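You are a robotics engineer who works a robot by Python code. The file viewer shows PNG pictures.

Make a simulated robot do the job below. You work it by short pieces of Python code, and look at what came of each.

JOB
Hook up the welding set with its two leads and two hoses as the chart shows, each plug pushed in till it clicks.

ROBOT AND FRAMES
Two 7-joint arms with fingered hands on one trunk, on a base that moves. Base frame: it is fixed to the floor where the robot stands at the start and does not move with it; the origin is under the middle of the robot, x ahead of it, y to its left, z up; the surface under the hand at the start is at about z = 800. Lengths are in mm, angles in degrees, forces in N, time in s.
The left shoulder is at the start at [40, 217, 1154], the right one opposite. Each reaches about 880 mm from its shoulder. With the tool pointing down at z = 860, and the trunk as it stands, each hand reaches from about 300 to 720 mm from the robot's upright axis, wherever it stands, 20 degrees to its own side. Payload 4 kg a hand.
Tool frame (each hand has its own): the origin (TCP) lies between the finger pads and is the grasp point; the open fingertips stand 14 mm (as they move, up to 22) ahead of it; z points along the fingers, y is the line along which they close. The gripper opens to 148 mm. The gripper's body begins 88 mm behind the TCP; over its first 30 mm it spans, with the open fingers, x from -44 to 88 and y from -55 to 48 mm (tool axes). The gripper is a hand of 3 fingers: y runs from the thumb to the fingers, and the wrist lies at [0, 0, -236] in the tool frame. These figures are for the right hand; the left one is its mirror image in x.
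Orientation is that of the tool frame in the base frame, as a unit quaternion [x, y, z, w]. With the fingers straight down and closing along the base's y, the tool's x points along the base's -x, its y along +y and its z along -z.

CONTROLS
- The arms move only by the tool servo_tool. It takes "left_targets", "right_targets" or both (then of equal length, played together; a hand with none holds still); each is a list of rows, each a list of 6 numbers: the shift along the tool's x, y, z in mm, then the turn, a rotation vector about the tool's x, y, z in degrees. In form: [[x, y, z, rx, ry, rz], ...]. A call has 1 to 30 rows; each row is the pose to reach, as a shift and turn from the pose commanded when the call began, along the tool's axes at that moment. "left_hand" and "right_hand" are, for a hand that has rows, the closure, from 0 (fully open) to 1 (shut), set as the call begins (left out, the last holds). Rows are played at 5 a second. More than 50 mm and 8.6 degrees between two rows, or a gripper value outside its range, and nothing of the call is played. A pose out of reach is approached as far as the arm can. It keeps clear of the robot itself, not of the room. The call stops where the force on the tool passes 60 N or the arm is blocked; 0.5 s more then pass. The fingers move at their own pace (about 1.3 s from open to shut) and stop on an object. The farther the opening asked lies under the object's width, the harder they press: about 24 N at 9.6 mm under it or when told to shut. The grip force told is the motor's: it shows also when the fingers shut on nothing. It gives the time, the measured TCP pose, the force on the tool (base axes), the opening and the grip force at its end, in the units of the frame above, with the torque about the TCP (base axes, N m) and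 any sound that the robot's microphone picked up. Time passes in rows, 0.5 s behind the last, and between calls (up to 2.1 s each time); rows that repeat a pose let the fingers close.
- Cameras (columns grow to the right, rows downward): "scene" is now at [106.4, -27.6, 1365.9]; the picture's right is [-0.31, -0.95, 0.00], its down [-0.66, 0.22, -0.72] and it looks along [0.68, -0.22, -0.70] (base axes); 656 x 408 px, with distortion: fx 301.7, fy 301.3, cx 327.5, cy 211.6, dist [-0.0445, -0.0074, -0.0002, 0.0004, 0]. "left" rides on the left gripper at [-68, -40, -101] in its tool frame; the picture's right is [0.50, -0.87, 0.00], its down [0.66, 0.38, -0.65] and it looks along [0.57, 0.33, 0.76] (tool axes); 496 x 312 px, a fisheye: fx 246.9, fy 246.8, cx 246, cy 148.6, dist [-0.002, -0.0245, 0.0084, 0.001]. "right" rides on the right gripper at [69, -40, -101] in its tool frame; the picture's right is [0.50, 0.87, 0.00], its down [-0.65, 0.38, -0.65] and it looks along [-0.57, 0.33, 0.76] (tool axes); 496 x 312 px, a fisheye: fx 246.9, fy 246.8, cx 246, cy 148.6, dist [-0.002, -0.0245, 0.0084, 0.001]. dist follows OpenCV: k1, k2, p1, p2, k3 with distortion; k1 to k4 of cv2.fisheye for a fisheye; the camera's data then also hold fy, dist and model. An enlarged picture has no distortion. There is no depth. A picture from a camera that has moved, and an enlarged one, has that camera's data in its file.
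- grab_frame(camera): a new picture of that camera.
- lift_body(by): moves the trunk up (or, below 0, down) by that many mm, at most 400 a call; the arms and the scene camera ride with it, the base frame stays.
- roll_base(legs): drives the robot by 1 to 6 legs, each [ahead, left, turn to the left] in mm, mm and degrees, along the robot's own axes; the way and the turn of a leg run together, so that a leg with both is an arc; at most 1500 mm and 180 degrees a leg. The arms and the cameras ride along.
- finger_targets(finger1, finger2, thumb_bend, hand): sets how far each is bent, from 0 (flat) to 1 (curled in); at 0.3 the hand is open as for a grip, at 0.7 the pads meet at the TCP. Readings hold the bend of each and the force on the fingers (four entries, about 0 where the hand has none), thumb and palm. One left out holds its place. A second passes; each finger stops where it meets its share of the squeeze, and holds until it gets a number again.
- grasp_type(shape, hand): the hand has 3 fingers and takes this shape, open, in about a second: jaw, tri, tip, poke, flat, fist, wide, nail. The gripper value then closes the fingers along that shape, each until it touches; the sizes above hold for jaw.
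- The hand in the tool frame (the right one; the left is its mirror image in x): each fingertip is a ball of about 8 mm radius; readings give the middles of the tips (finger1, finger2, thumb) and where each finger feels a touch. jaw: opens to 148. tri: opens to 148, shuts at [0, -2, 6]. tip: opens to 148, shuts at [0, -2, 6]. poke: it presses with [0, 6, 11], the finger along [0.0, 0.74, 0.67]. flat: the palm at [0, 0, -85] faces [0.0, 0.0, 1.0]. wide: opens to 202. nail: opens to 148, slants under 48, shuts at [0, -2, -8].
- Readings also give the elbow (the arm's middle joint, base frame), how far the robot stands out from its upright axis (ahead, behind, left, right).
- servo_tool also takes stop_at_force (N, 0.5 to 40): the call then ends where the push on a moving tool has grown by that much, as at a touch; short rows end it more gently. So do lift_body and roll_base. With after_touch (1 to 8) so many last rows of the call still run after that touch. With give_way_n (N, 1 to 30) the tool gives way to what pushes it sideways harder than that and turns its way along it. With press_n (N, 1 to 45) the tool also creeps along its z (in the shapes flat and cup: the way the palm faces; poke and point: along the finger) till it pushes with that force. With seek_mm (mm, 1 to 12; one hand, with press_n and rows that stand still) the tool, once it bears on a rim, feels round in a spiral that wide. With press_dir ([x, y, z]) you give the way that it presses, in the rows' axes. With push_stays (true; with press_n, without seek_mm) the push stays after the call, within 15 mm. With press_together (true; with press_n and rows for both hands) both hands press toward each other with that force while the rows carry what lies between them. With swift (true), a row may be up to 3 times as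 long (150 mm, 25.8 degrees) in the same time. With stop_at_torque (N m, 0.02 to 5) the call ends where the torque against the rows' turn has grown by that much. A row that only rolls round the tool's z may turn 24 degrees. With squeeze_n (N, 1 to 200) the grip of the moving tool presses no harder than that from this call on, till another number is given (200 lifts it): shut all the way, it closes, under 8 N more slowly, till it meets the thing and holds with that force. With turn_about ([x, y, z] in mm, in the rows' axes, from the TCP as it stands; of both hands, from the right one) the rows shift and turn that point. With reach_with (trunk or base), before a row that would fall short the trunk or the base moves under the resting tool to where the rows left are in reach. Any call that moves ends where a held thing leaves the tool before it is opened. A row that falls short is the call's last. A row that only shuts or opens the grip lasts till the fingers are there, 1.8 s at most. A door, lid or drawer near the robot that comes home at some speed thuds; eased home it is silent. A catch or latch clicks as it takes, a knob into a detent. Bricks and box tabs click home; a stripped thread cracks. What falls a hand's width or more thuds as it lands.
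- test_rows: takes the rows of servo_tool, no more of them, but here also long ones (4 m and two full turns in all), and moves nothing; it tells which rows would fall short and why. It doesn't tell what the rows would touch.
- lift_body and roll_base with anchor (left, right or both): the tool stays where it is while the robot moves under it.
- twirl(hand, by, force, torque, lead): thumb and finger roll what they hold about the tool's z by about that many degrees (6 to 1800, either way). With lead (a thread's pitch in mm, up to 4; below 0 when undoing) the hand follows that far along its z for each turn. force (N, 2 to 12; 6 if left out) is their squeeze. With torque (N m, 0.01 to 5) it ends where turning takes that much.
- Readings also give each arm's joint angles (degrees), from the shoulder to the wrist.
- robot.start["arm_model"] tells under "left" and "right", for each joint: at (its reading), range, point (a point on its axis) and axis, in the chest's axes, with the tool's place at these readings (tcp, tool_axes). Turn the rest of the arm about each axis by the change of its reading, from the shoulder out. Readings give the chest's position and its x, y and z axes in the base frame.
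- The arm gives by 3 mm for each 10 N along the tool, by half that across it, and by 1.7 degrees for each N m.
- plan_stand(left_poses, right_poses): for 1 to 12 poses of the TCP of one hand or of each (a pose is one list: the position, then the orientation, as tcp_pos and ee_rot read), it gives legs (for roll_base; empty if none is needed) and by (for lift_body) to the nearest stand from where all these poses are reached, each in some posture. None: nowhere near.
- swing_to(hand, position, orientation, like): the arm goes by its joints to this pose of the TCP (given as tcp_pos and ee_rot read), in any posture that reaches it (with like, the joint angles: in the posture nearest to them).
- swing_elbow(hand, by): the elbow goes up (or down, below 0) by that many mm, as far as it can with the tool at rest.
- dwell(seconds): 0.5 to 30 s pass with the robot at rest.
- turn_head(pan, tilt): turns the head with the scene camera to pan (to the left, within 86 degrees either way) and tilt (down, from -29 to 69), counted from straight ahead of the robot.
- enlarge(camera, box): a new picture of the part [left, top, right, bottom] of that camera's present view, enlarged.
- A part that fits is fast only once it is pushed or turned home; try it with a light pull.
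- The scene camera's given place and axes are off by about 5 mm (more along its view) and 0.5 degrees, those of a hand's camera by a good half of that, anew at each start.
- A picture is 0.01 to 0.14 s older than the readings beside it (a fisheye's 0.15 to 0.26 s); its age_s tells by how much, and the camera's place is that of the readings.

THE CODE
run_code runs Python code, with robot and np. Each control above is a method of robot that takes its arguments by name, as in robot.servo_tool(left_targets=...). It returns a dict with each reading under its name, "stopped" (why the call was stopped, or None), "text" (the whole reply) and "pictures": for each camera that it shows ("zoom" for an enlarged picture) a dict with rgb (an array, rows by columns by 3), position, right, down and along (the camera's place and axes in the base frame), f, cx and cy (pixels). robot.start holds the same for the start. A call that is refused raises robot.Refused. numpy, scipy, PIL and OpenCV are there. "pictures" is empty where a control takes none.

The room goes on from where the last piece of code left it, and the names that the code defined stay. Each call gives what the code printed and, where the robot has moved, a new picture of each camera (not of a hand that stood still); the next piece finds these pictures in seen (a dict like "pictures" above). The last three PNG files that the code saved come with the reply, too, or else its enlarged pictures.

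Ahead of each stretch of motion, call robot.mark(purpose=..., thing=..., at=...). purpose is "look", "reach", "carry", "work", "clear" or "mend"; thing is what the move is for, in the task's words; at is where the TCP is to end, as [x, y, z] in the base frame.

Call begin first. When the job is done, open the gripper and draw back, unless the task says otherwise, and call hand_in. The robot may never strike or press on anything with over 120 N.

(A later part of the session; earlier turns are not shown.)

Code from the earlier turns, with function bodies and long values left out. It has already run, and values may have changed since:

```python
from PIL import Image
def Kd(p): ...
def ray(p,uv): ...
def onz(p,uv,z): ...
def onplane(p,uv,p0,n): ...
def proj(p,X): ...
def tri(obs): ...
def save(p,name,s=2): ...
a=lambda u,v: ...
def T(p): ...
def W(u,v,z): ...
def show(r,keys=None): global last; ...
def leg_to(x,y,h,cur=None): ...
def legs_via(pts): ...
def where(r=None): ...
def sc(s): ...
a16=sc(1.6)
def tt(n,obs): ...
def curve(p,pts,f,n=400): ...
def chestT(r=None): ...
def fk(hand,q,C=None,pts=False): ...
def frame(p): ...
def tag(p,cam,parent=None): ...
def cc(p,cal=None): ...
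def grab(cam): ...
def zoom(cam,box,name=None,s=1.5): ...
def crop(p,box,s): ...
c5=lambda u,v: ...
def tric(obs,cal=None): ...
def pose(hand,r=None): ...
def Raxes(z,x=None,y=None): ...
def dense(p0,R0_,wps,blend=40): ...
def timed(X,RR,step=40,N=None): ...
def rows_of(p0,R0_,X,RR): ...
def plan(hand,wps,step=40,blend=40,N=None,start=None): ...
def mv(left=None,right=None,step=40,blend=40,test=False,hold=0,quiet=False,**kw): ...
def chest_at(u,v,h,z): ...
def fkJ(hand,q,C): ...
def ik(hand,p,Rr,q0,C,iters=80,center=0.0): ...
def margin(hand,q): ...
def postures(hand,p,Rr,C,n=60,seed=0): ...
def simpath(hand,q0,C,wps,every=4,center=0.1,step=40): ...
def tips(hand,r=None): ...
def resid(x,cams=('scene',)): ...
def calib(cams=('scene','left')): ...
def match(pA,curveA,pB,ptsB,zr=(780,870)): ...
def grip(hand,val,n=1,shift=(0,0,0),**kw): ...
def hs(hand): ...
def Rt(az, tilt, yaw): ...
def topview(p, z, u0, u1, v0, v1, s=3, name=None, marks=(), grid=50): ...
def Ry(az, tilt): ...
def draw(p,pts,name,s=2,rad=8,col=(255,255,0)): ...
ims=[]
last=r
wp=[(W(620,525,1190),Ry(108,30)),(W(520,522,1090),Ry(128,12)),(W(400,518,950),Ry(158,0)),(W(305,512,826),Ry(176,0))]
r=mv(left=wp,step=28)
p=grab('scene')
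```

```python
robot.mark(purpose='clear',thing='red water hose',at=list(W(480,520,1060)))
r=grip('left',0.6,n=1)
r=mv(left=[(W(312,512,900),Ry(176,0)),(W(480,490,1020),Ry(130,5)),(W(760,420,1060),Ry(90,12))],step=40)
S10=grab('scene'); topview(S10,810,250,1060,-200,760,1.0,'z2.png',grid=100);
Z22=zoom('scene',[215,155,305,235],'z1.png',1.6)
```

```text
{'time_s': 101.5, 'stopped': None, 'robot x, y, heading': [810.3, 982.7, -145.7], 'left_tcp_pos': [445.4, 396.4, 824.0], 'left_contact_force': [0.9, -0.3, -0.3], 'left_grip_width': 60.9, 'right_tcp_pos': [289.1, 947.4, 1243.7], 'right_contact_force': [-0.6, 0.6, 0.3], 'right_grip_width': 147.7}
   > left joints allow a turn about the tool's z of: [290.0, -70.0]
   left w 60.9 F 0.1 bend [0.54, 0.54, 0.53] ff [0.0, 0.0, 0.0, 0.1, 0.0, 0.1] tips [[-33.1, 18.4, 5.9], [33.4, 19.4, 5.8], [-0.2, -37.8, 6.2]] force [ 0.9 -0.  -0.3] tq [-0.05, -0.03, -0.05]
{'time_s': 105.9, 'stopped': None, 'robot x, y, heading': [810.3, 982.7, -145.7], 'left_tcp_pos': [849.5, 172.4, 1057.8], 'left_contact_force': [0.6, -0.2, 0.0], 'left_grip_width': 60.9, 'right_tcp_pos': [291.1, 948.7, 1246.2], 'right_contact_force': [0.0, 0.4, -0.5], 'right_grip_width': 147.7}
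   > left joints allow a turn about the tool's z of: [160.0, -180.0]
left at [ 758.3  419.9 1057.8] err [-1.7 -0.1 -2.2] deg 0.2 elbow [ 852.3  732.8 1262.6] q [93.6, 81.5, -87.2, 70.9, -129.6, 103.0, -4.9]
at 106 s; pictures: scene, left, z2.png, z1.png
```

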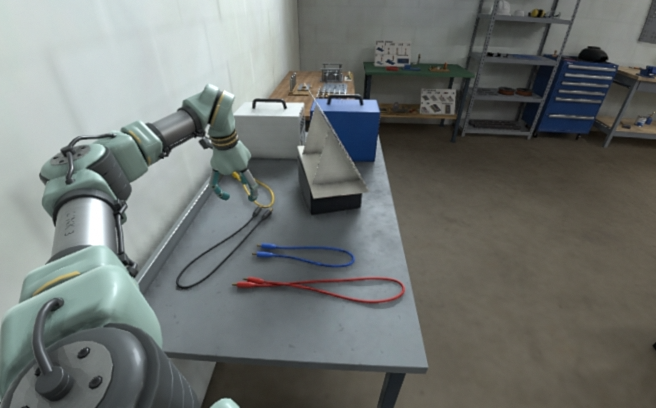

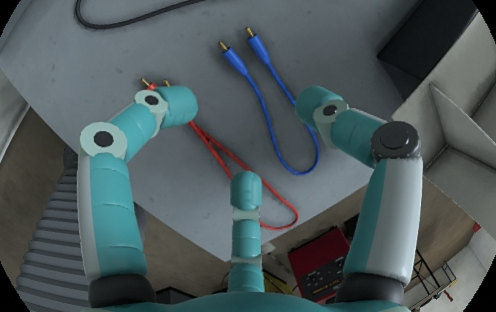

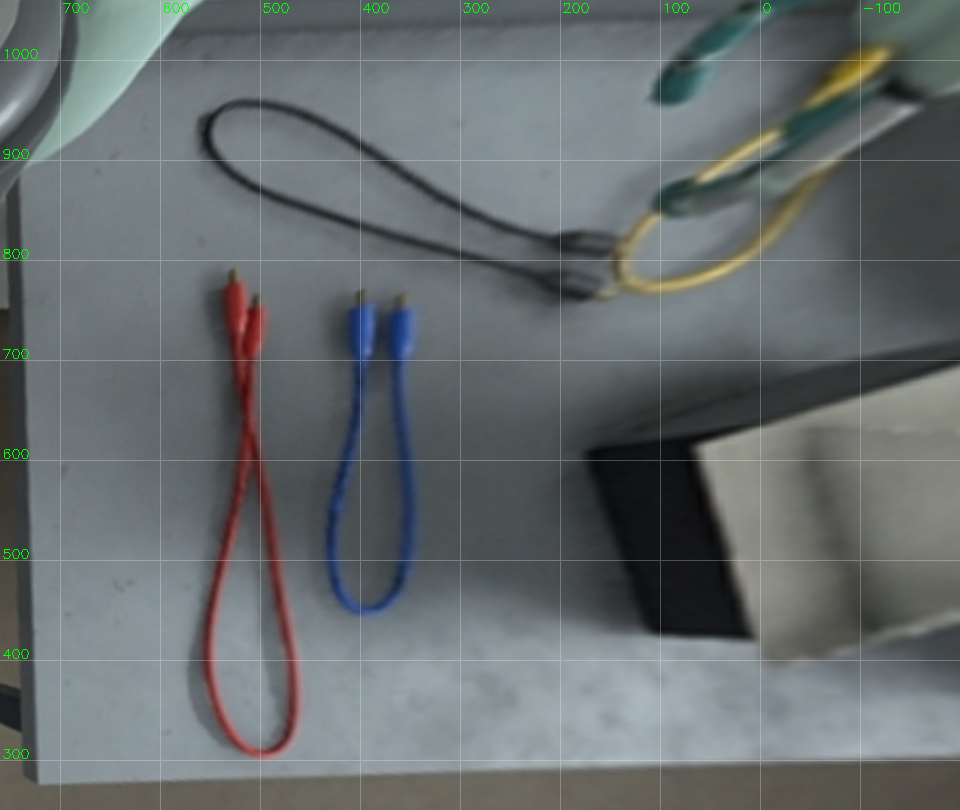

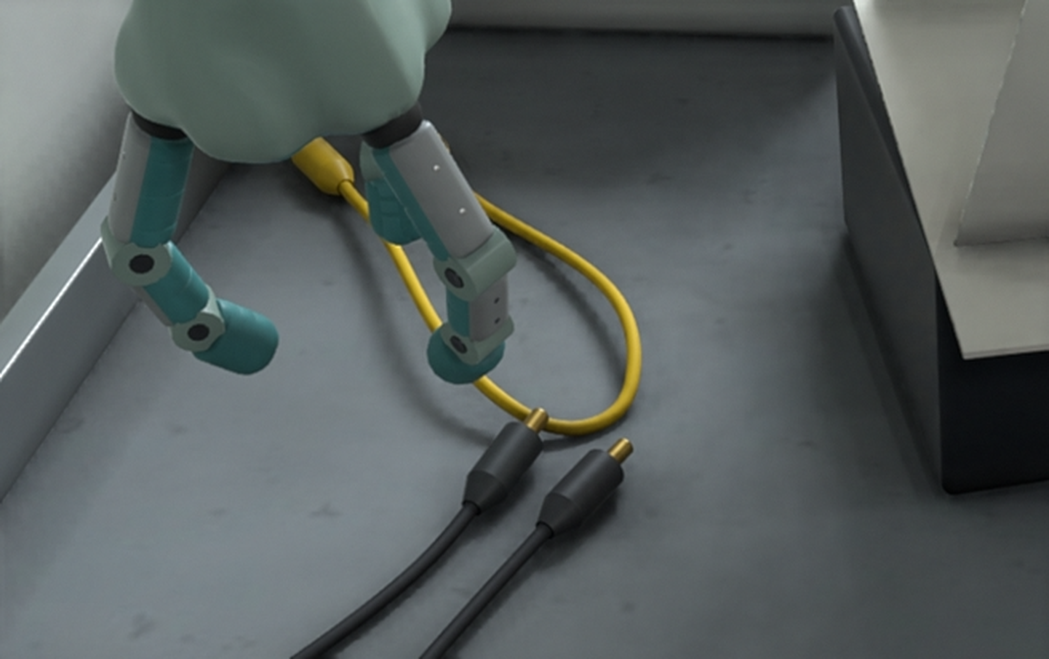

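```python
Ryel=Rt(-83,8,48-90)
print(T(Ryel.apply([0,1,0])*100))
robot.mark(purpose='reach',thing='yellow work lead',at=list(W(845,125,818)))
r=mv(left=[(W(868,478,1070),Rt(-70,10,-22))],step=40)
r=robot.roll_base(legs=legs_via([(655,982,-147)])); show(r); print(where(),T(pose('left')[0]),T(r['left_elbow']))
r=robot.lift_body(by=-165); show(r); print(T(pose('left')[0]))
mv(left=[(W(850,130,875),Ryel),(W(850,128,817),Ryel)],test=True)
```

```text
[67.  73.7 -9.1]
{'time_s': 107.3, 'stopped': None, 'robot x, y, heading': [810.3, 982.7, -145.7], 'left_tcp_pos': [972.7, 193.9, 1070.7], 'left_contact_force': [0.3, -0.2, -0.2], 'left_grip_width': 60.9, 'right_tcp_pos': [291.5, 948.8, 1246.4], 'right_contact_force': [0.5, 0.7, 0.0], 'right_grip_width': 147.7}
   > left joints allow a turn about the tool's z of: [130.0, -210.0]
left at [ 869.4  477.4 1070.7] err [ 1.4 -0.6  0.7] deg 0.4 elbow [ 909.9  786.1 1257.4] q [95.1, 93.6, -84.2, 74.4, -137.1, 113.5, -41.9]
{'time_s': 110.5, 'stopped': 'stopped in leg 1: the robot was blocked (trunk on something outside, left, 0.80 m up); the commanded pose is now the measured one', 'robot x, y, heading': [913.5, 769.8, -162.0], 'left_tcp_pos': [853.9, -39.2, 1075.7], 'left_contact_force': [0.1, 0.4, 0.1], 'left_grip_width': 60.9, 'right_tcp_pos': [414.8, 884.9, 1244.8], 'right_contact_force': [0.1, 0.3, 0.2], 'right_grip_width': 147.7}
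   > the trunk leant on something, up to 166 N
   > hardest press of base, trunk or arm so far: 81 N
   > stops so far: 1
   > stopped in leg 1: the robot was blocked (trunk on something outside, left, 0.80 m up); the commanded pose is now the measured one
(array([ 639.7, 1008.9]), -144.5) [ 826.2  219.4 1075.7] [ 942.4  506.8 1258.1]
{'time_s': 113.2, 'stopped': None, 'robot x, y, heading': [913.7, 769.6, -162.0], 'left_tcp_pos': [857.6, -35.3, 914.2], 'left_contact_force': [0.1, -0.1, 0.4], 'left_grip_width': 60.9, 'right_tcp_pos': [417.4, 892.8, 1080.8], 'right_contact_force': [0.3, 0.5, -0.1], 'right_grip_width': 147.7}
   > hardest press of base, trunk or arm so far: 81 N
   > stops so far: 1
[828.5 224.2 914.2]
6 rows; left hand would fall short: row 4, 5, 6 (row 4: the arm is stretched; short by 11.0 mm and 0.0 degrees; no clear posture reaches the last pose from here; it does with the base 71.0 mm ahead and 71.0 to the left; it does with the tool turned by [-26.0, -15.0, 3.0] degrees about the base axes; with reach_with the robot looks for a place from which the rows are in reach)
left fingertips at the last pose, as now bent (base frame): [[881.0, -153.0, 811.0], [848.0, -97.0, 804.0], [816.0, -154.0, 814.0]]
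at 113 s; hardest press of base, trunk or arm so far: 81 N; pictures: scene, right, left
```

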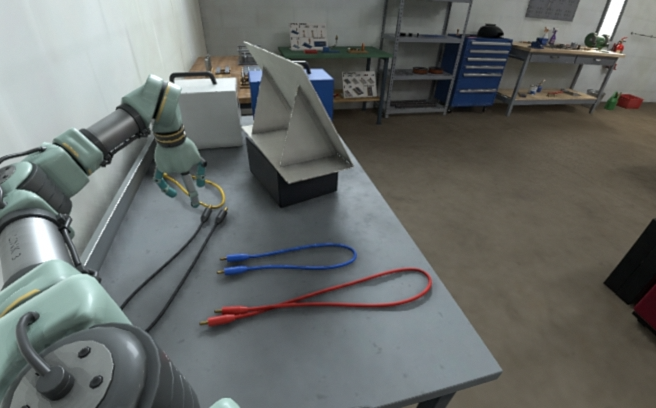

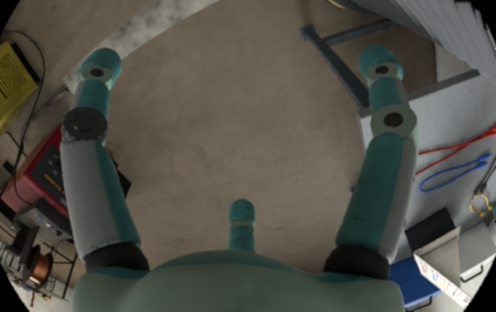

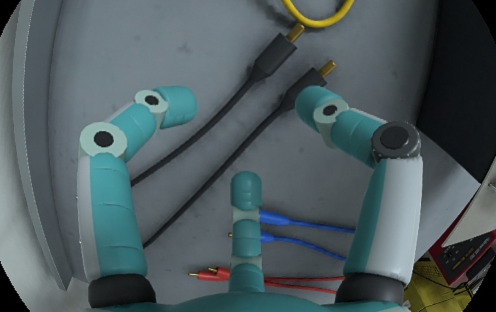

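```python
S11=grab('scene'); L11=grab('left'); R11=grab('right')
topview(S11,805,250,1060,-350,760,1.0,'z2.png',grid=100);
Z23=zoom('scene',[150,140,250,240],'z1.png',1.6)
Z24=zoom('left',[240,0,380,120],'z3.png',1.6)
print(T(onz(cc(S11),(502,370),802)))
```

```text
[273.2 717.9 802. ]
at 113 s; hardest press of base, trunk or arm so far: 81 N; pictures: z2.png, z1.png, z3.png
```

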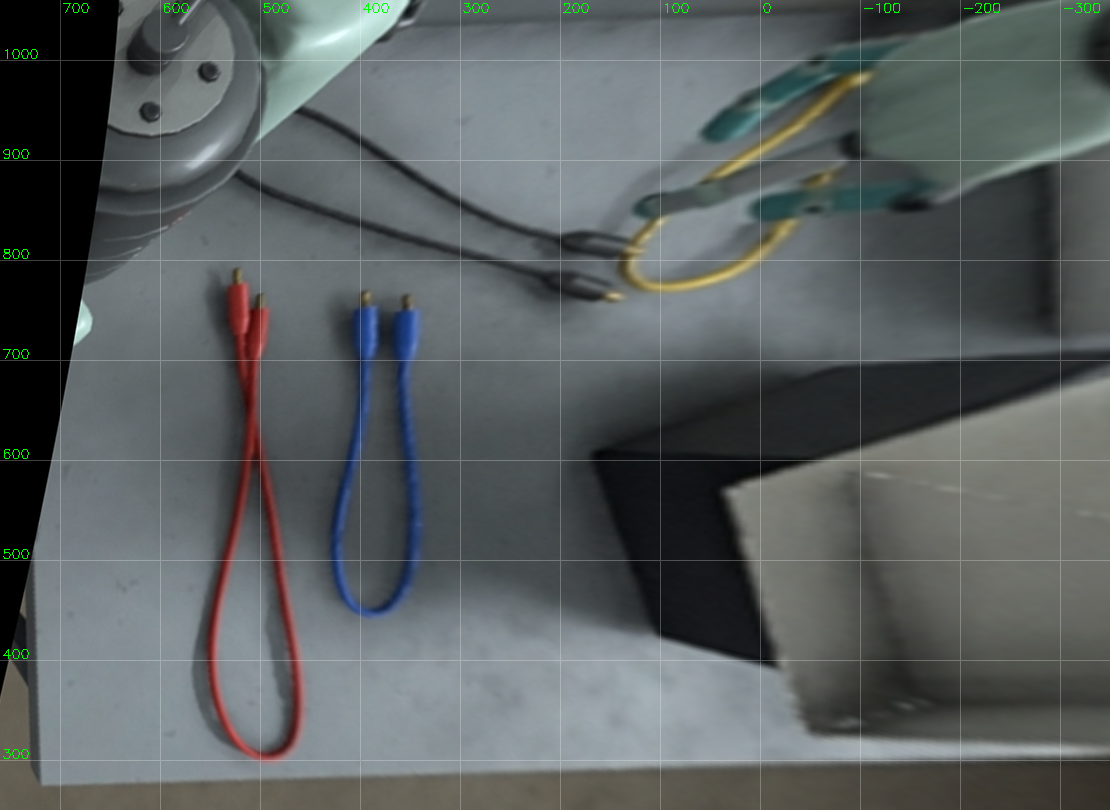

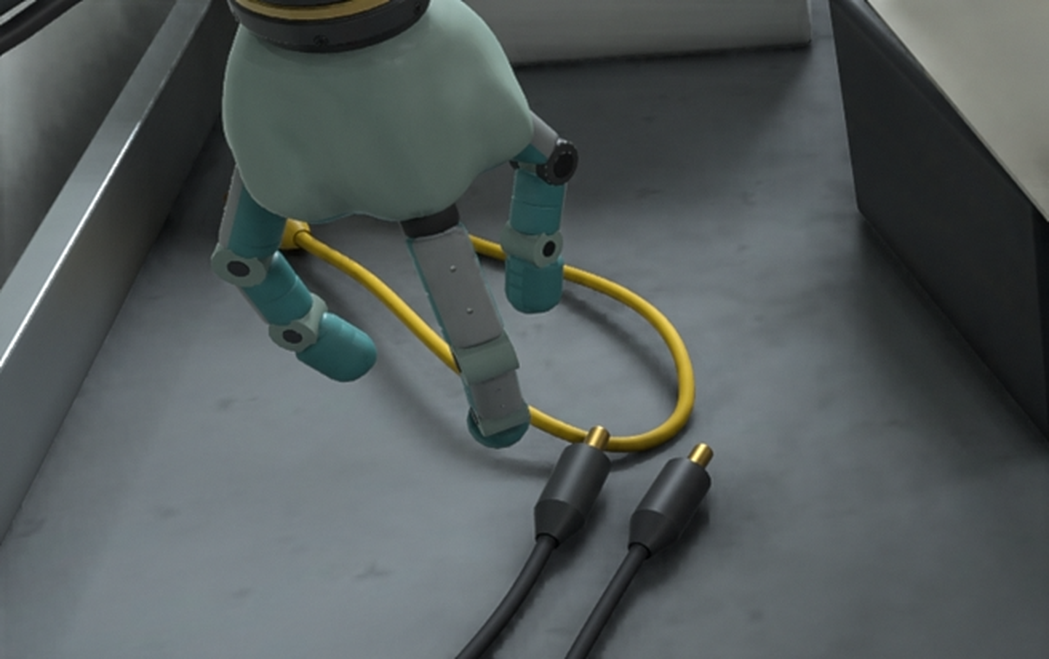

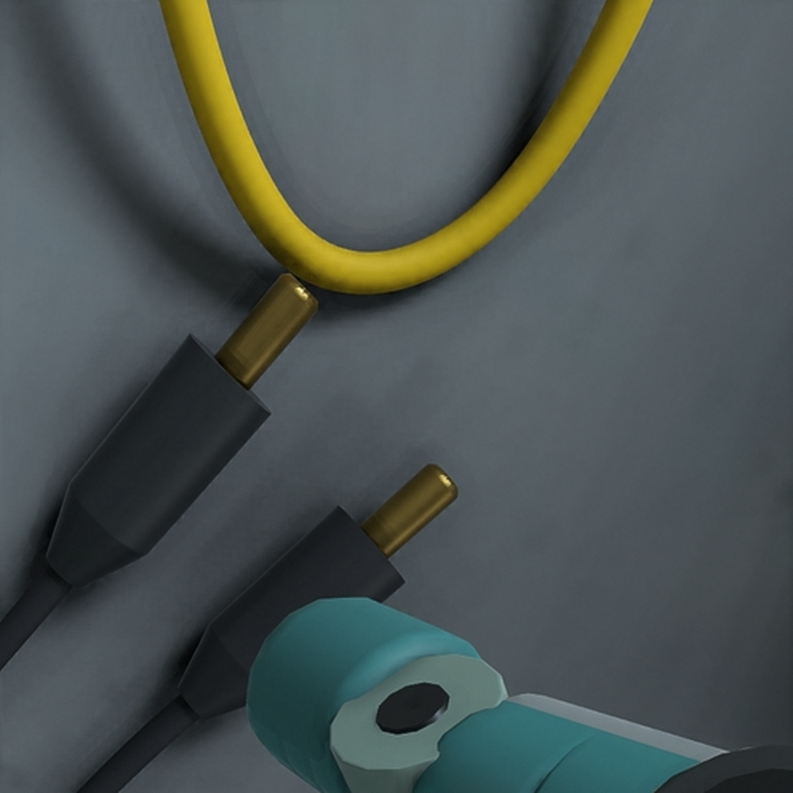

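```python
for n,o in dict(t1=[(Z23,a16(600,431)),(Z24,a16(300,287))],t2=[(Z23,a16(704,450)),(Z24,a16(443,478))],b1=[(Z23,a16(546,540)),(Z24,a16(60,577))],b2=[(Z23,a16(641,550)),(Z24,a16(189,708))]).items():
    X,e=tric(o); print(n,T(X),e)
yc=curve(Z24,[(183,0),(205,95),(240,175),(290,243),(350,272),(410,262),(480,220),(550,140),(630,0)],a16)
match(Z24,yc,Z23,[a16(*q) for q in [(400,305),(440,348),(535,415),(570,432),(620,444),(660,436),(685,405),(680,355),(650,312)]])
match(Z24,yc,Z22,[a16(*q) for q in [(410,275),(430,318),(490,392),(520,411),(575,428),(620,408),(634,360)]])
```

```text
t1 [803.4 146.9 819.9] [1.0, 1.0]
t2 [759.5 163.4 815.8] [1.2, 1.2]
b1 [820.2 210.6 811.1] [1.0, 1.0]
b2 [782.1 225.2 811.6] [1.6, 1.6]
[250. 190.] []
[275. 217.] []
[334. 259.] [array([830.7, 132. , 822. ])]
[356. 270.] [array([816.5, 139.1, 816.2])]
[387. 277.] [array([796.8, 141. , 808.7])]
[412. 272.] [array([781.2, 131.7, 804.8])]
[428. 253.] [array([771.5, 110.2, 806.1])]
[425. 222.] []
[406. 195.] []
[256. 172.] []
[269. 199.] []
[306. 245.] [array([832.2, 130. , 819.3])]
[325. 257.] [array([815.4, 139.6, 816. ])]
[359. 267.] [array([790.2, 138.7, 807.2])]
[387. 255.] [array([773.5, 118.4, 805.8])]
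[396. 225.] []
at 113 s; hardest press of base, trunk or arm so far: 81 N; pictures: none, as the robot has not moved
```

```python
Ryel=Rt(-81,20,48-90); yy=Ryel.apply([0,1,0]); zy=Ryel.apply([0,0,1])
cy=W(849,114,818); gy=cy+yy*15-zy*6
mv(left=[(gy-zy*50,Ryel),(gy,Ryel)],test=True)
r=mv(left=[(gy-zy*48,Ryel)],step=30)
r=robot.finger_targets(finger1=0.665,finger2=0.665,thumb_bend=0.54,hand='left'); show(r); hs('left')
L12=grab('left'); Z25=zoom('scene',[150,140,250,240])
tp=tips('left'); low=tp+zy*48; print([T(x) for x in low])
draw(L12,list(low),'z2.png',2.5); draw(Z25,list(low)+list(tp),'z1.png',1.6)
```

```text
5 rows; every row is in reach
left fingertips at the last pose, as now bent (base frame): [[889.0, -157.0, 818.0], [856.0, -104.0, 800.0], [824.0, -158.0, 822.0]]
{'time_s': 114.7, 'stopped': None, 'robot x, y, heading': [913.7, 769.6, -162.0], 'left_tcp_pos': [859.9, -121.1, 865.9], 'left_contact_force': [0.8, -0.2, -0.2], 'left_grip_width': 60.9, 'right_tcp_pos': [417.2, 892.4, 1080.3], 'right_contact_force': [-0.5, 0.3, 0.5], 'right_grip_width': 147.7}
   > left joints allow a turn about the tool's z of: [120.0, -210.0]
   > hardest press of base, trunk or arm so far: 81 N
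   > stops so far: 1
left at [856.5 143.1 865.9] err [0.3 0.3 0.4] deg 0.5 elbow [ 920.6  495.9 1089.2] q [89.2, 90.1, -87.1, 63.5, -132.0, 91.3, -39.9]
{'time_s': 116.3, 'stopped': None, 'robot x, y, heading': [913.7, 769.7, -162.0], 'left_tcp_pos': [858.0, -122.4, 863.0], 'left_contact_force': [0.6, 0.0, 0.3], 'left_grip_width': 32.9, 'right_tcp_pos': [418.1, 892.4, 1079.9], 'right_contact_force': [-0.9, -0.5, 0.9], 'right_grip_width': 147.7}
   > hardest press of base, trunk or arm so far: 81 N
   > stops so far: 1
   left w 32.9 F 0.0 bend [0.66, 0.66, 0.53] ff [0.1, 0.1, 0.0, 0.0, 0.0, 0.0] tips [[-14.6, 8.7, 5.5], [12.9, 8.1, 5.9], [0.1, -38.1, 5.3]] force [0.6 0.2 0.3] tq [0.0, 0.01, 0.02]
[array([874.6, 120.2, 814.8]), array([854. , 136.9, 807.2]), array([832.1,  96.5, 820.8])]
at 116 s; hardest press of base, trunk or arm so far: 81 N; pictures: scene, left, z2.png, z1.png
```

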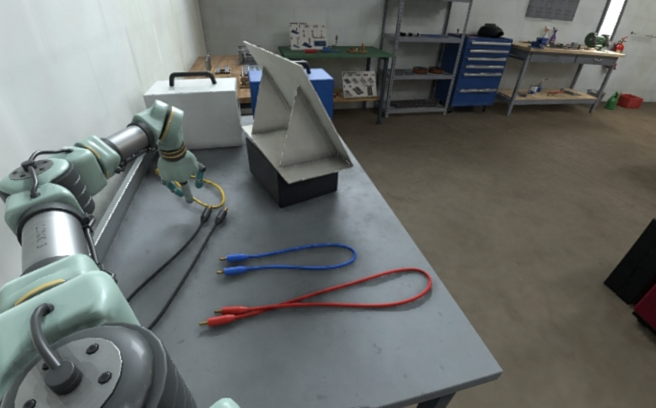

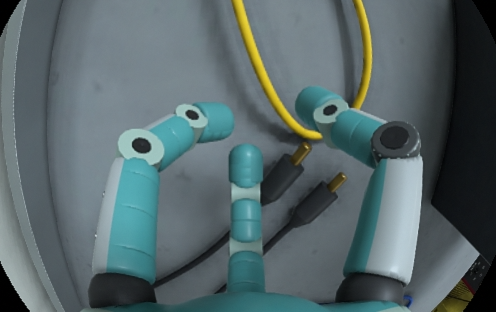

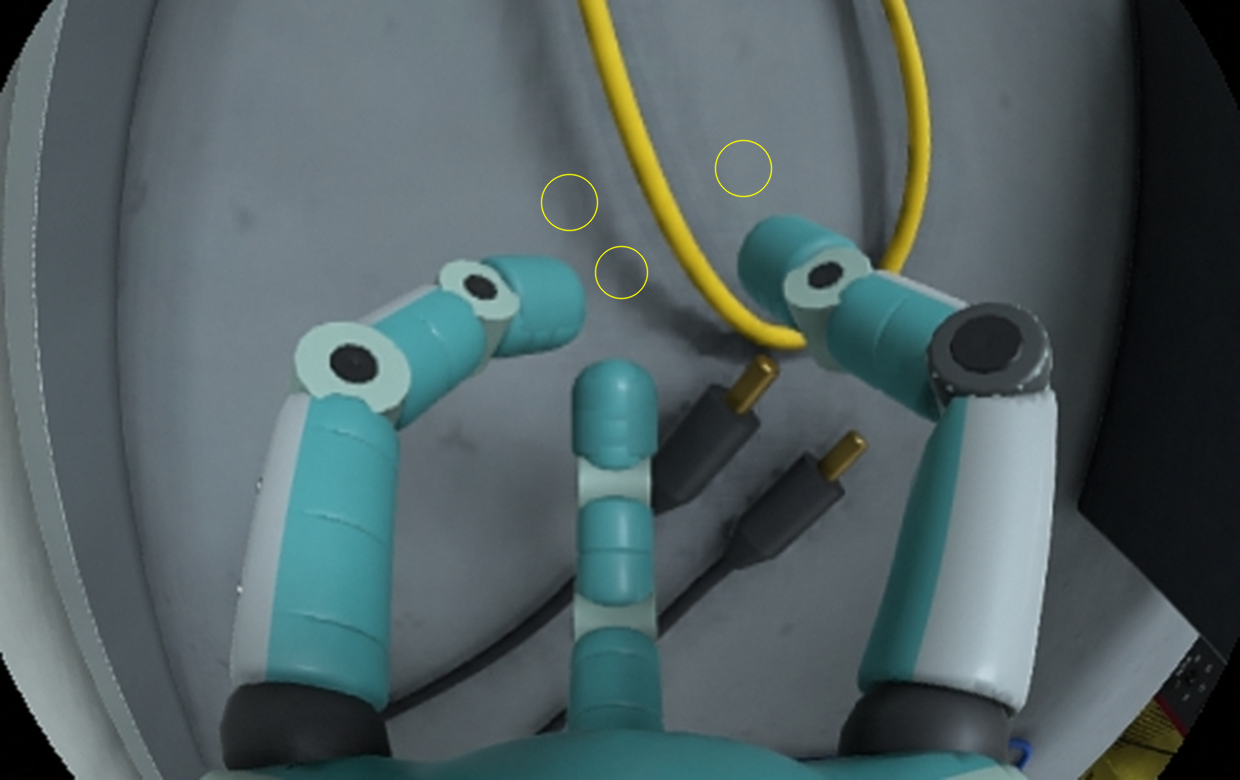

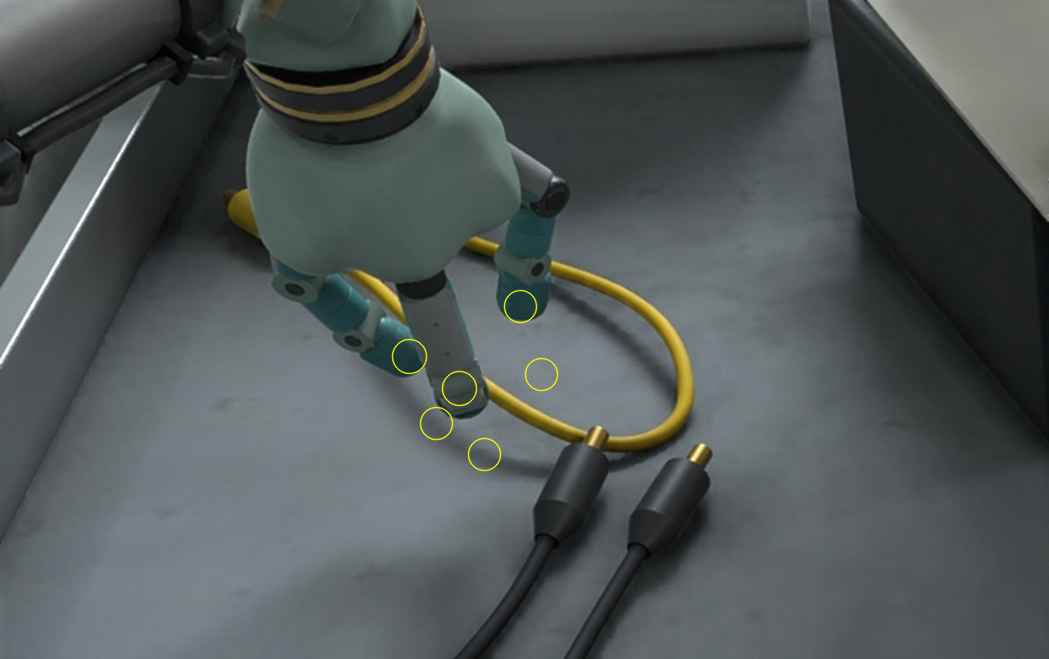

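```python
def show(r,keys=None):
    global last
    last=r
    print('t',r['time_s'],'stopped:',r['stopped'],'| base',np.round(where(r)[0]),round(where(r)[1],1),'| L',T(r['left_tcp_pos']),'F',T(r['left_contact_force']),'| R',T(r['right_tcp_pos']),'F',T(r['right_contact_force']))
    for l in r['text'].split('\n'):
        if not any(l.startswith(s) for s in ['left_','right_','time_s','trunk travel','robot x','stands out','chest ','head pan','left joints allow','right joints allow','stopped in','stops so far','hardest press of base, trunk or arm so far: 81']): print('   >',l)
def ok(r):
    if r['stopped']: raise RuntimeError(r['stopped'])
    return r
def drive(pts,**kw):
    r=robot.roll_base(legs=legs_via(pts),**kw); show(r); return ok(r)
def lift(by,**kw):
    r=robot.lift_body(by=by,**kw); show(r); return ok(r)
p,_=pose('left')
ok(mv(left=[(p+zy*34,Ryel)],step=16,quiet=True))
r=mv(left=[(p+zy*51,Ryel)],step=4,stop_at_force=3); print([T(t) for t in tips('left')])
r=grip('left',1.0,n=1)
robot.mark(purpose='carry',thing='yellow work lead',at=list(W(400,640,826)))
ok(mv(left=[(W(852,135,885),Ryel)],step=20)); hs('left')
Z21=zoom('scene',[150,140,250,240],'z1.png',1.4); L9=zoom('left',[170,60,330,220],'z2.png',1.3)
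```

```text
left at [856.3 128.9 832.1] err [-0.6 -0.9  1. ] deg 0.2 elbow [ 905.3  487.6 1086.3] q [84.9, 87.9, -89.9, 58.2, -124.2, 81.7, -37.8]
t 119.3 stopped: stopped in row 6 (left hand): the force on the tool changed by as much as was asked; the commanded pose now lies on the row's line, as far along as the tool got | base [ 640. 1009.] -144.5 | L [858.4 125.4 819.5] F [ 0.7 -0.5  3.9] | R [ 130.6  978.4 1078.6] F [-0.1 -0.3 -0.2]
left at [858.4 125.4 819.5] err [0.6 1.4 4.4] deg 0.2 elbow [ 902.9  485.2 1081.2] q [82.7, 86.8, -90.8, 55.3, -120.8, 78.1, -37.9]
[array([875.3, 120.6, 816.3]), array([854.7, 137.2, 808.8]), array([832.9,  96.8, 822.8])]
t 121.5 stopped: None | base [ 640. 1009.] -144.5 | L [858.4 125.3 817.5] F [-0.7  0.6 -0.1] | R [ 131.2  978.1 1078.8] F [-0.6 -0.2  0.8]
   left w 0.0 F 10.9 bend [0.7, 0.71, 0.67] ff [0.0, 0.1, 0.0, 0.0, 0.0, 0.1] tips [[-4.3, 0.5, 8.4], [4.6, 0.6, 8.1], [0.0, -14.9, 6.3]] force [-0.7  0.6 -0.1] tq [0.0, -0.03, 0.0]
t 123.5 stopped: None | base [ 640. 1009.] -144.5 | L [852.1 137.3 885.6] F [ 0.3  0.1 -0.8] | R [ 131.1  978.1 1078.8] F [ 0.5 -0.3 -0.3]
left at [852.1 137.3 885.6] err [0.1 2.3 0.6] deg 0.3 elbow [ 912.7  491.  1090.1] q [90.9, 88.7, -84.2, 61.6, -135.5, 95.9, -43.4]
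   left w 0.0 F 21.7 bend [0.71, 0.71, 0.66] ff [0.0, 0.0, 0.0, 0.0, 0.0, 0.0] tips [[-3.5, -0.3, 6.3], [4.5, -0.4, 6.8], [-0.1, -14.4, 6.2]] force [ 0.3  0.1 -0.8] tq [0.0, 0.0, -0.08]
at 124 s; hardest press of base, trunk or arm so far: 81 N; pictures: scene, left, z1.png, z2.png
```

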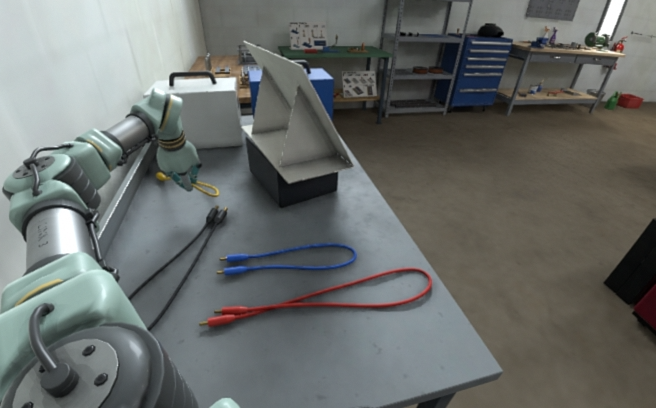

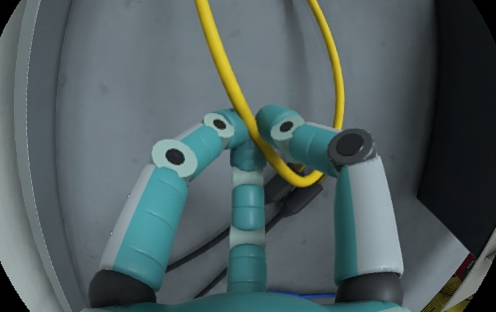

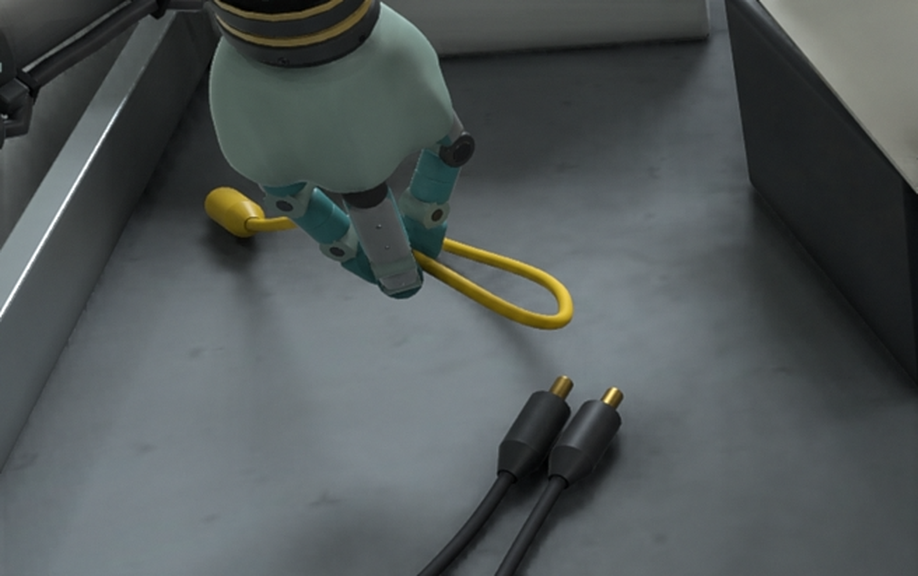

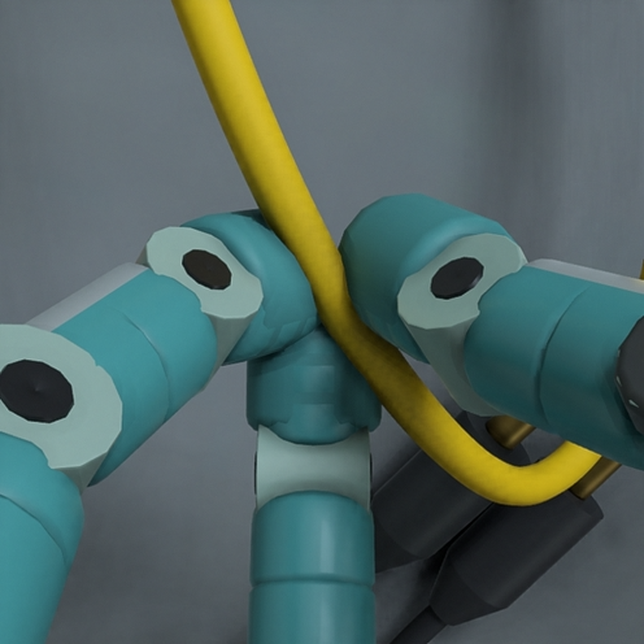

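```python
wp=[(W(850,140,980),Rt(-82,32,-35)),(W(830,150,1100),Rt(-84,48,-25)),(W(815,190,1185),Rt(-86,58,-15))]
simpath('left',last['left_joint angles'],chestT(),wp,every=3)
mv(left=wp,test=True)
ok(mv(left=wp,step=22)); hs('left')
S12=grab('scene'); Z15=zoom('scene',[100,40,330,300],'z1.png',1.6)
```

```text
0 tcp [855. 139. 905.] err 0 q [  92.   90.  -83.   65. -139.   98.  -41.] elb [ 951.  482. 1083.] wr [ 843.  227. 1123.]
3 tcp [ 845.  143. 1011.] err 0 q [  99.   93.  -74.   80. -157.  108.  -32.] elb [ 969.  493. 1087.] wr [ 828.  280. 1201.]
6 tcp [ 827.  158. 1115.] err 0 q [  52.   96.  -21.   91. -163.  110.  -19.] elb [ 979.  501. 1116.] wr [ 811.  337. 1267.]
9 tcp [ 815.  190. 1185.] err 0 q [  39.  104.   -7.  100. -159.  108.   -2.] elb [ 996.  522. 1160.] wr [ 801.  389. 1310.]
10 rows; every row is in reach
left fingertips at the last pose, as now bent (base frame): [[836.0, -69.0, 1182.0], [829.0, -66.0, 1180.0], [826.0, -73.0, 1193.0]]
t 128.2 stopped: None | base [ 640. 1009.] -144.5 | L [ 815.8  189.7 1187.9] F [ 0.1 -0.5 -1.2] | R [ 129.6  978.9 1079.3] F [ 0.4 -0.5 -0.3]
left at [ 815.8  189.7 1187.9] err [ 0.8 -0.3  2.9] deg 1.2 elbow [ 962.3  527.6 1148.4] q [47.5, 99.9, -9.9, 99.7, -164.8, 112.4, -7.9]
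   left w 0.0 F 23.6 bend [0.71, 0.71, 0.66] ff [0.0, 0.0, 0.0, 0.0, 0.1, 0.1] tips [[-3.3, 1.2, 5.9], [3.3, -0.5, 6.6], [-0.1, -14.4, 6.2]] force [ 0.1 -0.5 -1.2] tq [0.04, 0.05, -0.03]
at 130 s; hardest press of base, trunk or arm so far: 81 N; pictures: scene, left, z1.png
```

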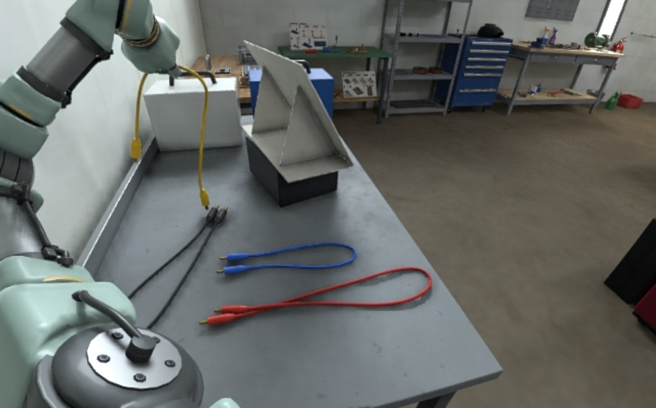

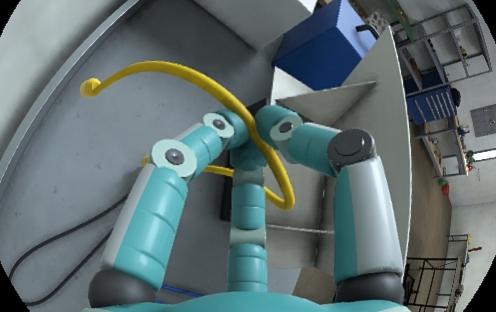

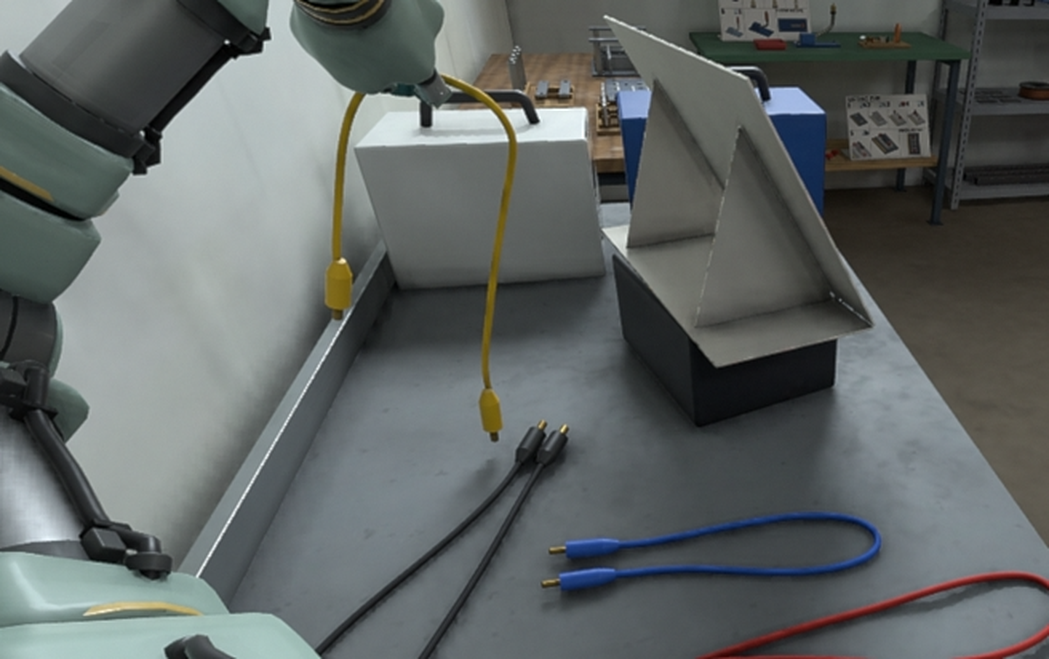

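```python
def sim_drive(pts,hands=('left',),n=8):
    cur=np.array(last['robot x, y, heading'],float); L=legs_via(pts)
    def rel(p,c): a=np.radians(c[2]); d=np.array(p[:2])-c[:2]; return np.array([d[0]*np.cos(a)+d[1]*np.sin(a),-d[0]*np.sin(a)+d[1]*np.cos(a)])
    off={h+k:rel(last[h+k],cur) for h in hands for k in ('_tcp_pos','_elbow')}
    for leg in L:
        for i in range(n*10):
            a=np.radians(cur[2]+leg[2]/n/20); cur[:2]+=np.array([leg[0]*np.cos(a)-leg[1]*np.sin(a),leg[0]*np.sin(a)+leg[1]*np.cos(a)])/n/10; cur[2]+=leg[2]/n/10
            if i%10==9:
                a=np.radians(cur[2]); b=T([cur[0],cur[1],0])
                fe=281+0.017*(400-b[1]) if b[1]<722 else 276
                d=np.hypot(max(fe-b[0],0),max(b[1]-(722+0.02*max(b[0]-280,0)),-675-b[1],0))
                print('base',b[:2].round(),round(cur[2]+17.5),'edge %.0f'%d,{k:T(np.r_[cur[:2]+[o[0]*np.cos(a)-o[1]*np.sin(a),o[0]*np.sin(a)+o[1]*np.cos(a)],0])[:2].round().tolist() for k,o in off.items()})
sim_drive([(20,1110,-102)])
C=chest_at(20,1110,-102,1153)
wpY=[(W(690,640,1170),Ry(110,40)),(W(590,640,1080),Ry(135,22)),(W(470,640,940),Ry(160,5)),(W(370,640,828),Ry(178,0))]
simpath('left',last['left_joint angles'],C,wpY,every=2);
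```

```text
base [ 569. 1046.] -139 edge 319 {'left_tcp_pos': [820.0, 247.0], 'left_elbow': [934.0, 597.0]}
base [ 495. 1077.] -134 edge 351 {'left_tcp_pos': [819.0, 305.0], 'left_elbow': [900.0, 664.0]}
base [ 418. 1101.] -129 edge 376 {'left_tcp_pos': [812.0, 362.0], 'left_elbow': [860.0, 727.0]}
base [ 339. 1118.] -123 edge 394 {'left_tcp_pos': [800.0, 418.0], 'left_elbow': [814.0, 786.0]}
base [ 260. 1127.] -118 edge 405 {'left_tcp_pos': [783.0, 473.0], 'left_elbow': [763.0, 841.0]}
base [ 179. 1129.] -113 edge 418 {'left_tcp_pos': [761.0, 526.0], 'left_elbow': [707.0, 890.0]}
base [  99. 1123.] -107 edge 438 {'left_tcp_pos': [734.0, 577.0], 'left_elbow': [647.0, 934.0]}
base [  20. 1110.] -102 edge 465 {'left_tcp_pos': [703.0, 625.0], 'left_elbow': [583.0, 973.0]}
0 tcp [ 678.  620. 1252.] err 0 q [  52.  102.  -16.   98. -158.  109.   -7.] elb [ 583.  984. 1216.] wr [ 541.  762. 1381.]
2 tcp [ 686.  633. 1200.] err 0 q [  65.  105.  -32.   91. -137.  101.  -12.] elb [ 586. 1008. 1208.] wr [ 601.  778. 1365.]
4 tcp [ 659.  640. 1142.] err 0 q [  66.  104.  -39.   92. -133.  106.   -5.] elb [ 587. 1005. 1204.] wr [ 600.  760. 1337.]
6 tcp [ 608.  640. 1096.] err 0 q [  56.   99.  -33.   98. -142.  119.   10.] elb [ 584.  971. 1199.] wr [ 545.  718. 1310.]
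8 tcp [ 556.  640. 1040.] err 0 q [  51.   94.  -33.  103. -145.  127.   26.] elb [ 580.  939. 1178.] wr [ 503.  685. 1265.]
10 tcp [505. 640. 980.] err 0 q [  49.   89.  -37.  106. -142.  126.   45.] elb [ 574.  914. 1154.] wr [ 470.  661. 1213.]
12 tcp [453. 640. 921.] err 0 q [  44.   84.  -39.  108. -138.  121.   65.] elb [ 565.  892. 1127.] wr [ 437.  646. 1156.]
14 tcp [401. 640. 863.] err 0 q [  38.   77.  -40.  110. -139.  115.   85.] elb [ 552.  873. 1090.] wr [ 395.  642. 1099.]
16 tcp [370. 640. 828.] err 0 q [  36.   73.  -41.  111. -141.  112.   95.] elb [ 540.  862. 1063.] wr [ 370.  640. 1064.]
at 130 s; hardest press of base, trunk or arm so far: 81 N; pictures: none, as the robot has not moved
```

```python
lift(65)
drive([(20,1120,-102)],stop_at_force=10)
r=robot.turn_head(pan=48,tilt=42); show(r)
S13=grab('scene')
```

```text
t 134.8 stopped: None | base [ 640. 1009.] -144.5 | L [ 817.   189.3 1252.7] F [-1.1 -0.4 -1.8] | R [ 129.9  978.  1142.7] F [-0.1  0.8 -0.6]
t 149.3 stopped: None | base [   7. 1116.] -101.6 | L [ 695.   644.3 1253. ] F [-0.2  0.3 -1.7] | R [-345.4  750.8 1145.1] F [ 0.4 -0.2 -0.2]
t 150.8 stopped: None | base [   7. 1116.] -101.5 | L [ 694.3  645.  1253.1] F [ 0.6  0.4 -0.9] | R [-346.6  749.8 1143. ] F [0.5 0.3 0.6]
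at 152 s; hardest press of base, trunk or arm so far: 81 N; pictures: scene, right, left
```

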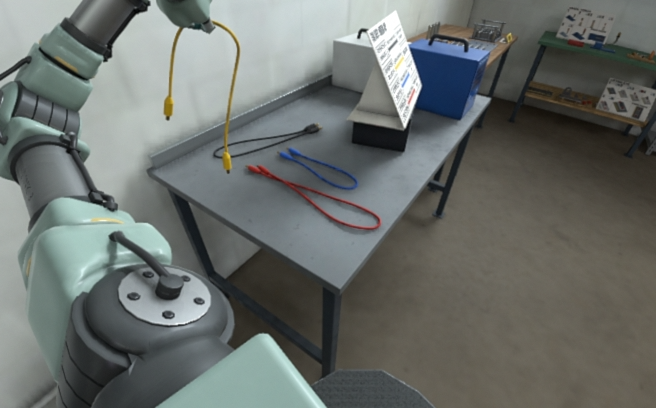

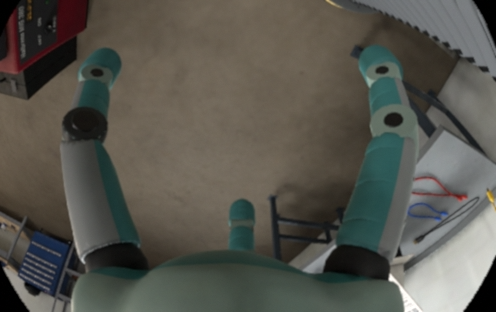

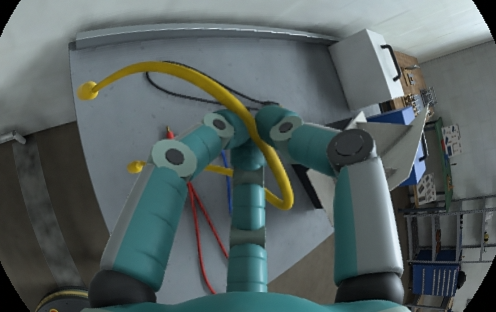

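```python
L13=grab('left'); S13=grab('scene')
for n,o in dict(long=[(S13,(227,162)),(L13,(135,167))],short=[(S13,(168,107)),(L13,(88,90))],apex=[(S13,(234,38)),(L13,(287,203))]).items():
    X,e=tric(o); print(n,T(X),e)
p,Rr=pose('left'); print(T(p),[T(Rr.apply(e)*100) for e in np.eye(3)])
save(S13,'s.png',2)
```

```text
long [711.  647.5 917.9] [1.3, 1.3]
short [ 806.9  711.4 1070.7] [0.4, 0.4]
apex [ 644.8  605.1 1226.5] [1.4, 1.4]
[ 694.3  645.  1253.1] [array([-77.4, -57.1, -27.5]), array([-13.4,  57.1, -81. ]), array([ 61.9, -59. , -51.8])]
at 155 s; hardest press of base, trunk or arm so far: 81 N; pictures: s.png
```

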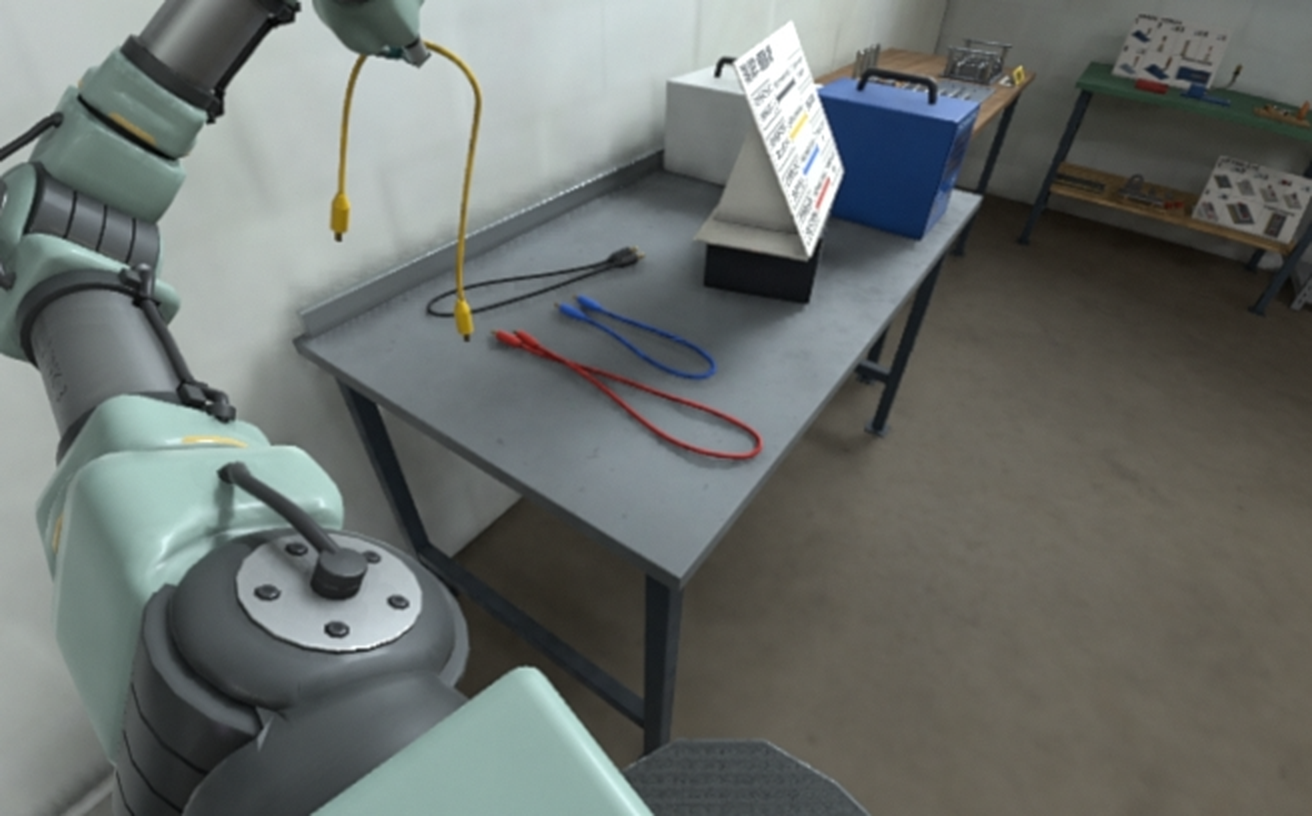

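```python
wp=[(W(682,620,1178),Rt(-40,52,14)),(W(595,630,1085),Rt(-35,36,10)),(W(495,640,950),Rt(-32,20,8)),(W(420,646,830),Rt(-30,10,8))]
simpath('left',last['left_joint angles'],chestT(),wp,every=3)
mv(left=wp,test=True)
ok(mv(left=wp,step=24))
p=grab('scene'); topview(p,812,250,1060,250,800,1.2,'z2.png',grid=100);
```

```text
0 tcp [ 693.  643. 1236.] err 0 q [  51.  100.  -16.   99. -162.  110.   -8.] elb [ 591. 1004. 1205.] wr [ 549.  779. 1364.]
3 tcp [ 647.  624. 1141.] err 0 q [  28.  101.  -10.  102. -155.  110.   -8.] elb [ 586.  985. 1219.] wr [ 516.  729. 1306.]
6 tcp [ 573.  632. 1055.] err 0 q [   6.  102.    1.  108. -146.  111.    1.] elb [ 579.  959. 1225.] wr [ 469.  704. 1254.]
9 tcp [506. 639. 964.] err 0 q [ -20.  102.   15.  112. -135.  101.   15.] elb [ 570.  927. 1216.] wr [ 432.  686. 1183.]
12 tcp [444. 644. 869.] err 0 q [ -47.  108.   25.  112. -124.   81.   33.] elb [ 549.  877. 1212.] wr [ 398.  672. 1098.]
14 tcp [420. 646. 830.] err 0 q [ -55.  112.   25.  110. -120.   71.   40.] elb [ 533.  851. 1211.] wr [ 385.  666. 1062.]
15 rows; every row is in reach
left fingertips at the last pose, as now bent (base frame): [[596.0, 491.0, 820.0], [589.0, 491.0, 820.0], [590.0, 477.0, 822.0]]
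t 163.4 stopped: None | base [   7. 1116.] -101.4 | L [419.9 646.8 827.7] F [-1.5  2.   0.8] | R [-346.2  749.5 1143.2] F [ 0.3 -0.4 -0.4]
left at [419.9 646.8 827.7] err [-0.1  0.8 -2.3] deg 0.1 elbow [ 512.   842.1 1214.1] q [-54.8, 110.9, 25.5, 110.9, -120.5, 71.9, 40.1]
at 163 s; hardest press of base, trunk or arm so far: 81 N; pictures: scene, left, z2.png
```

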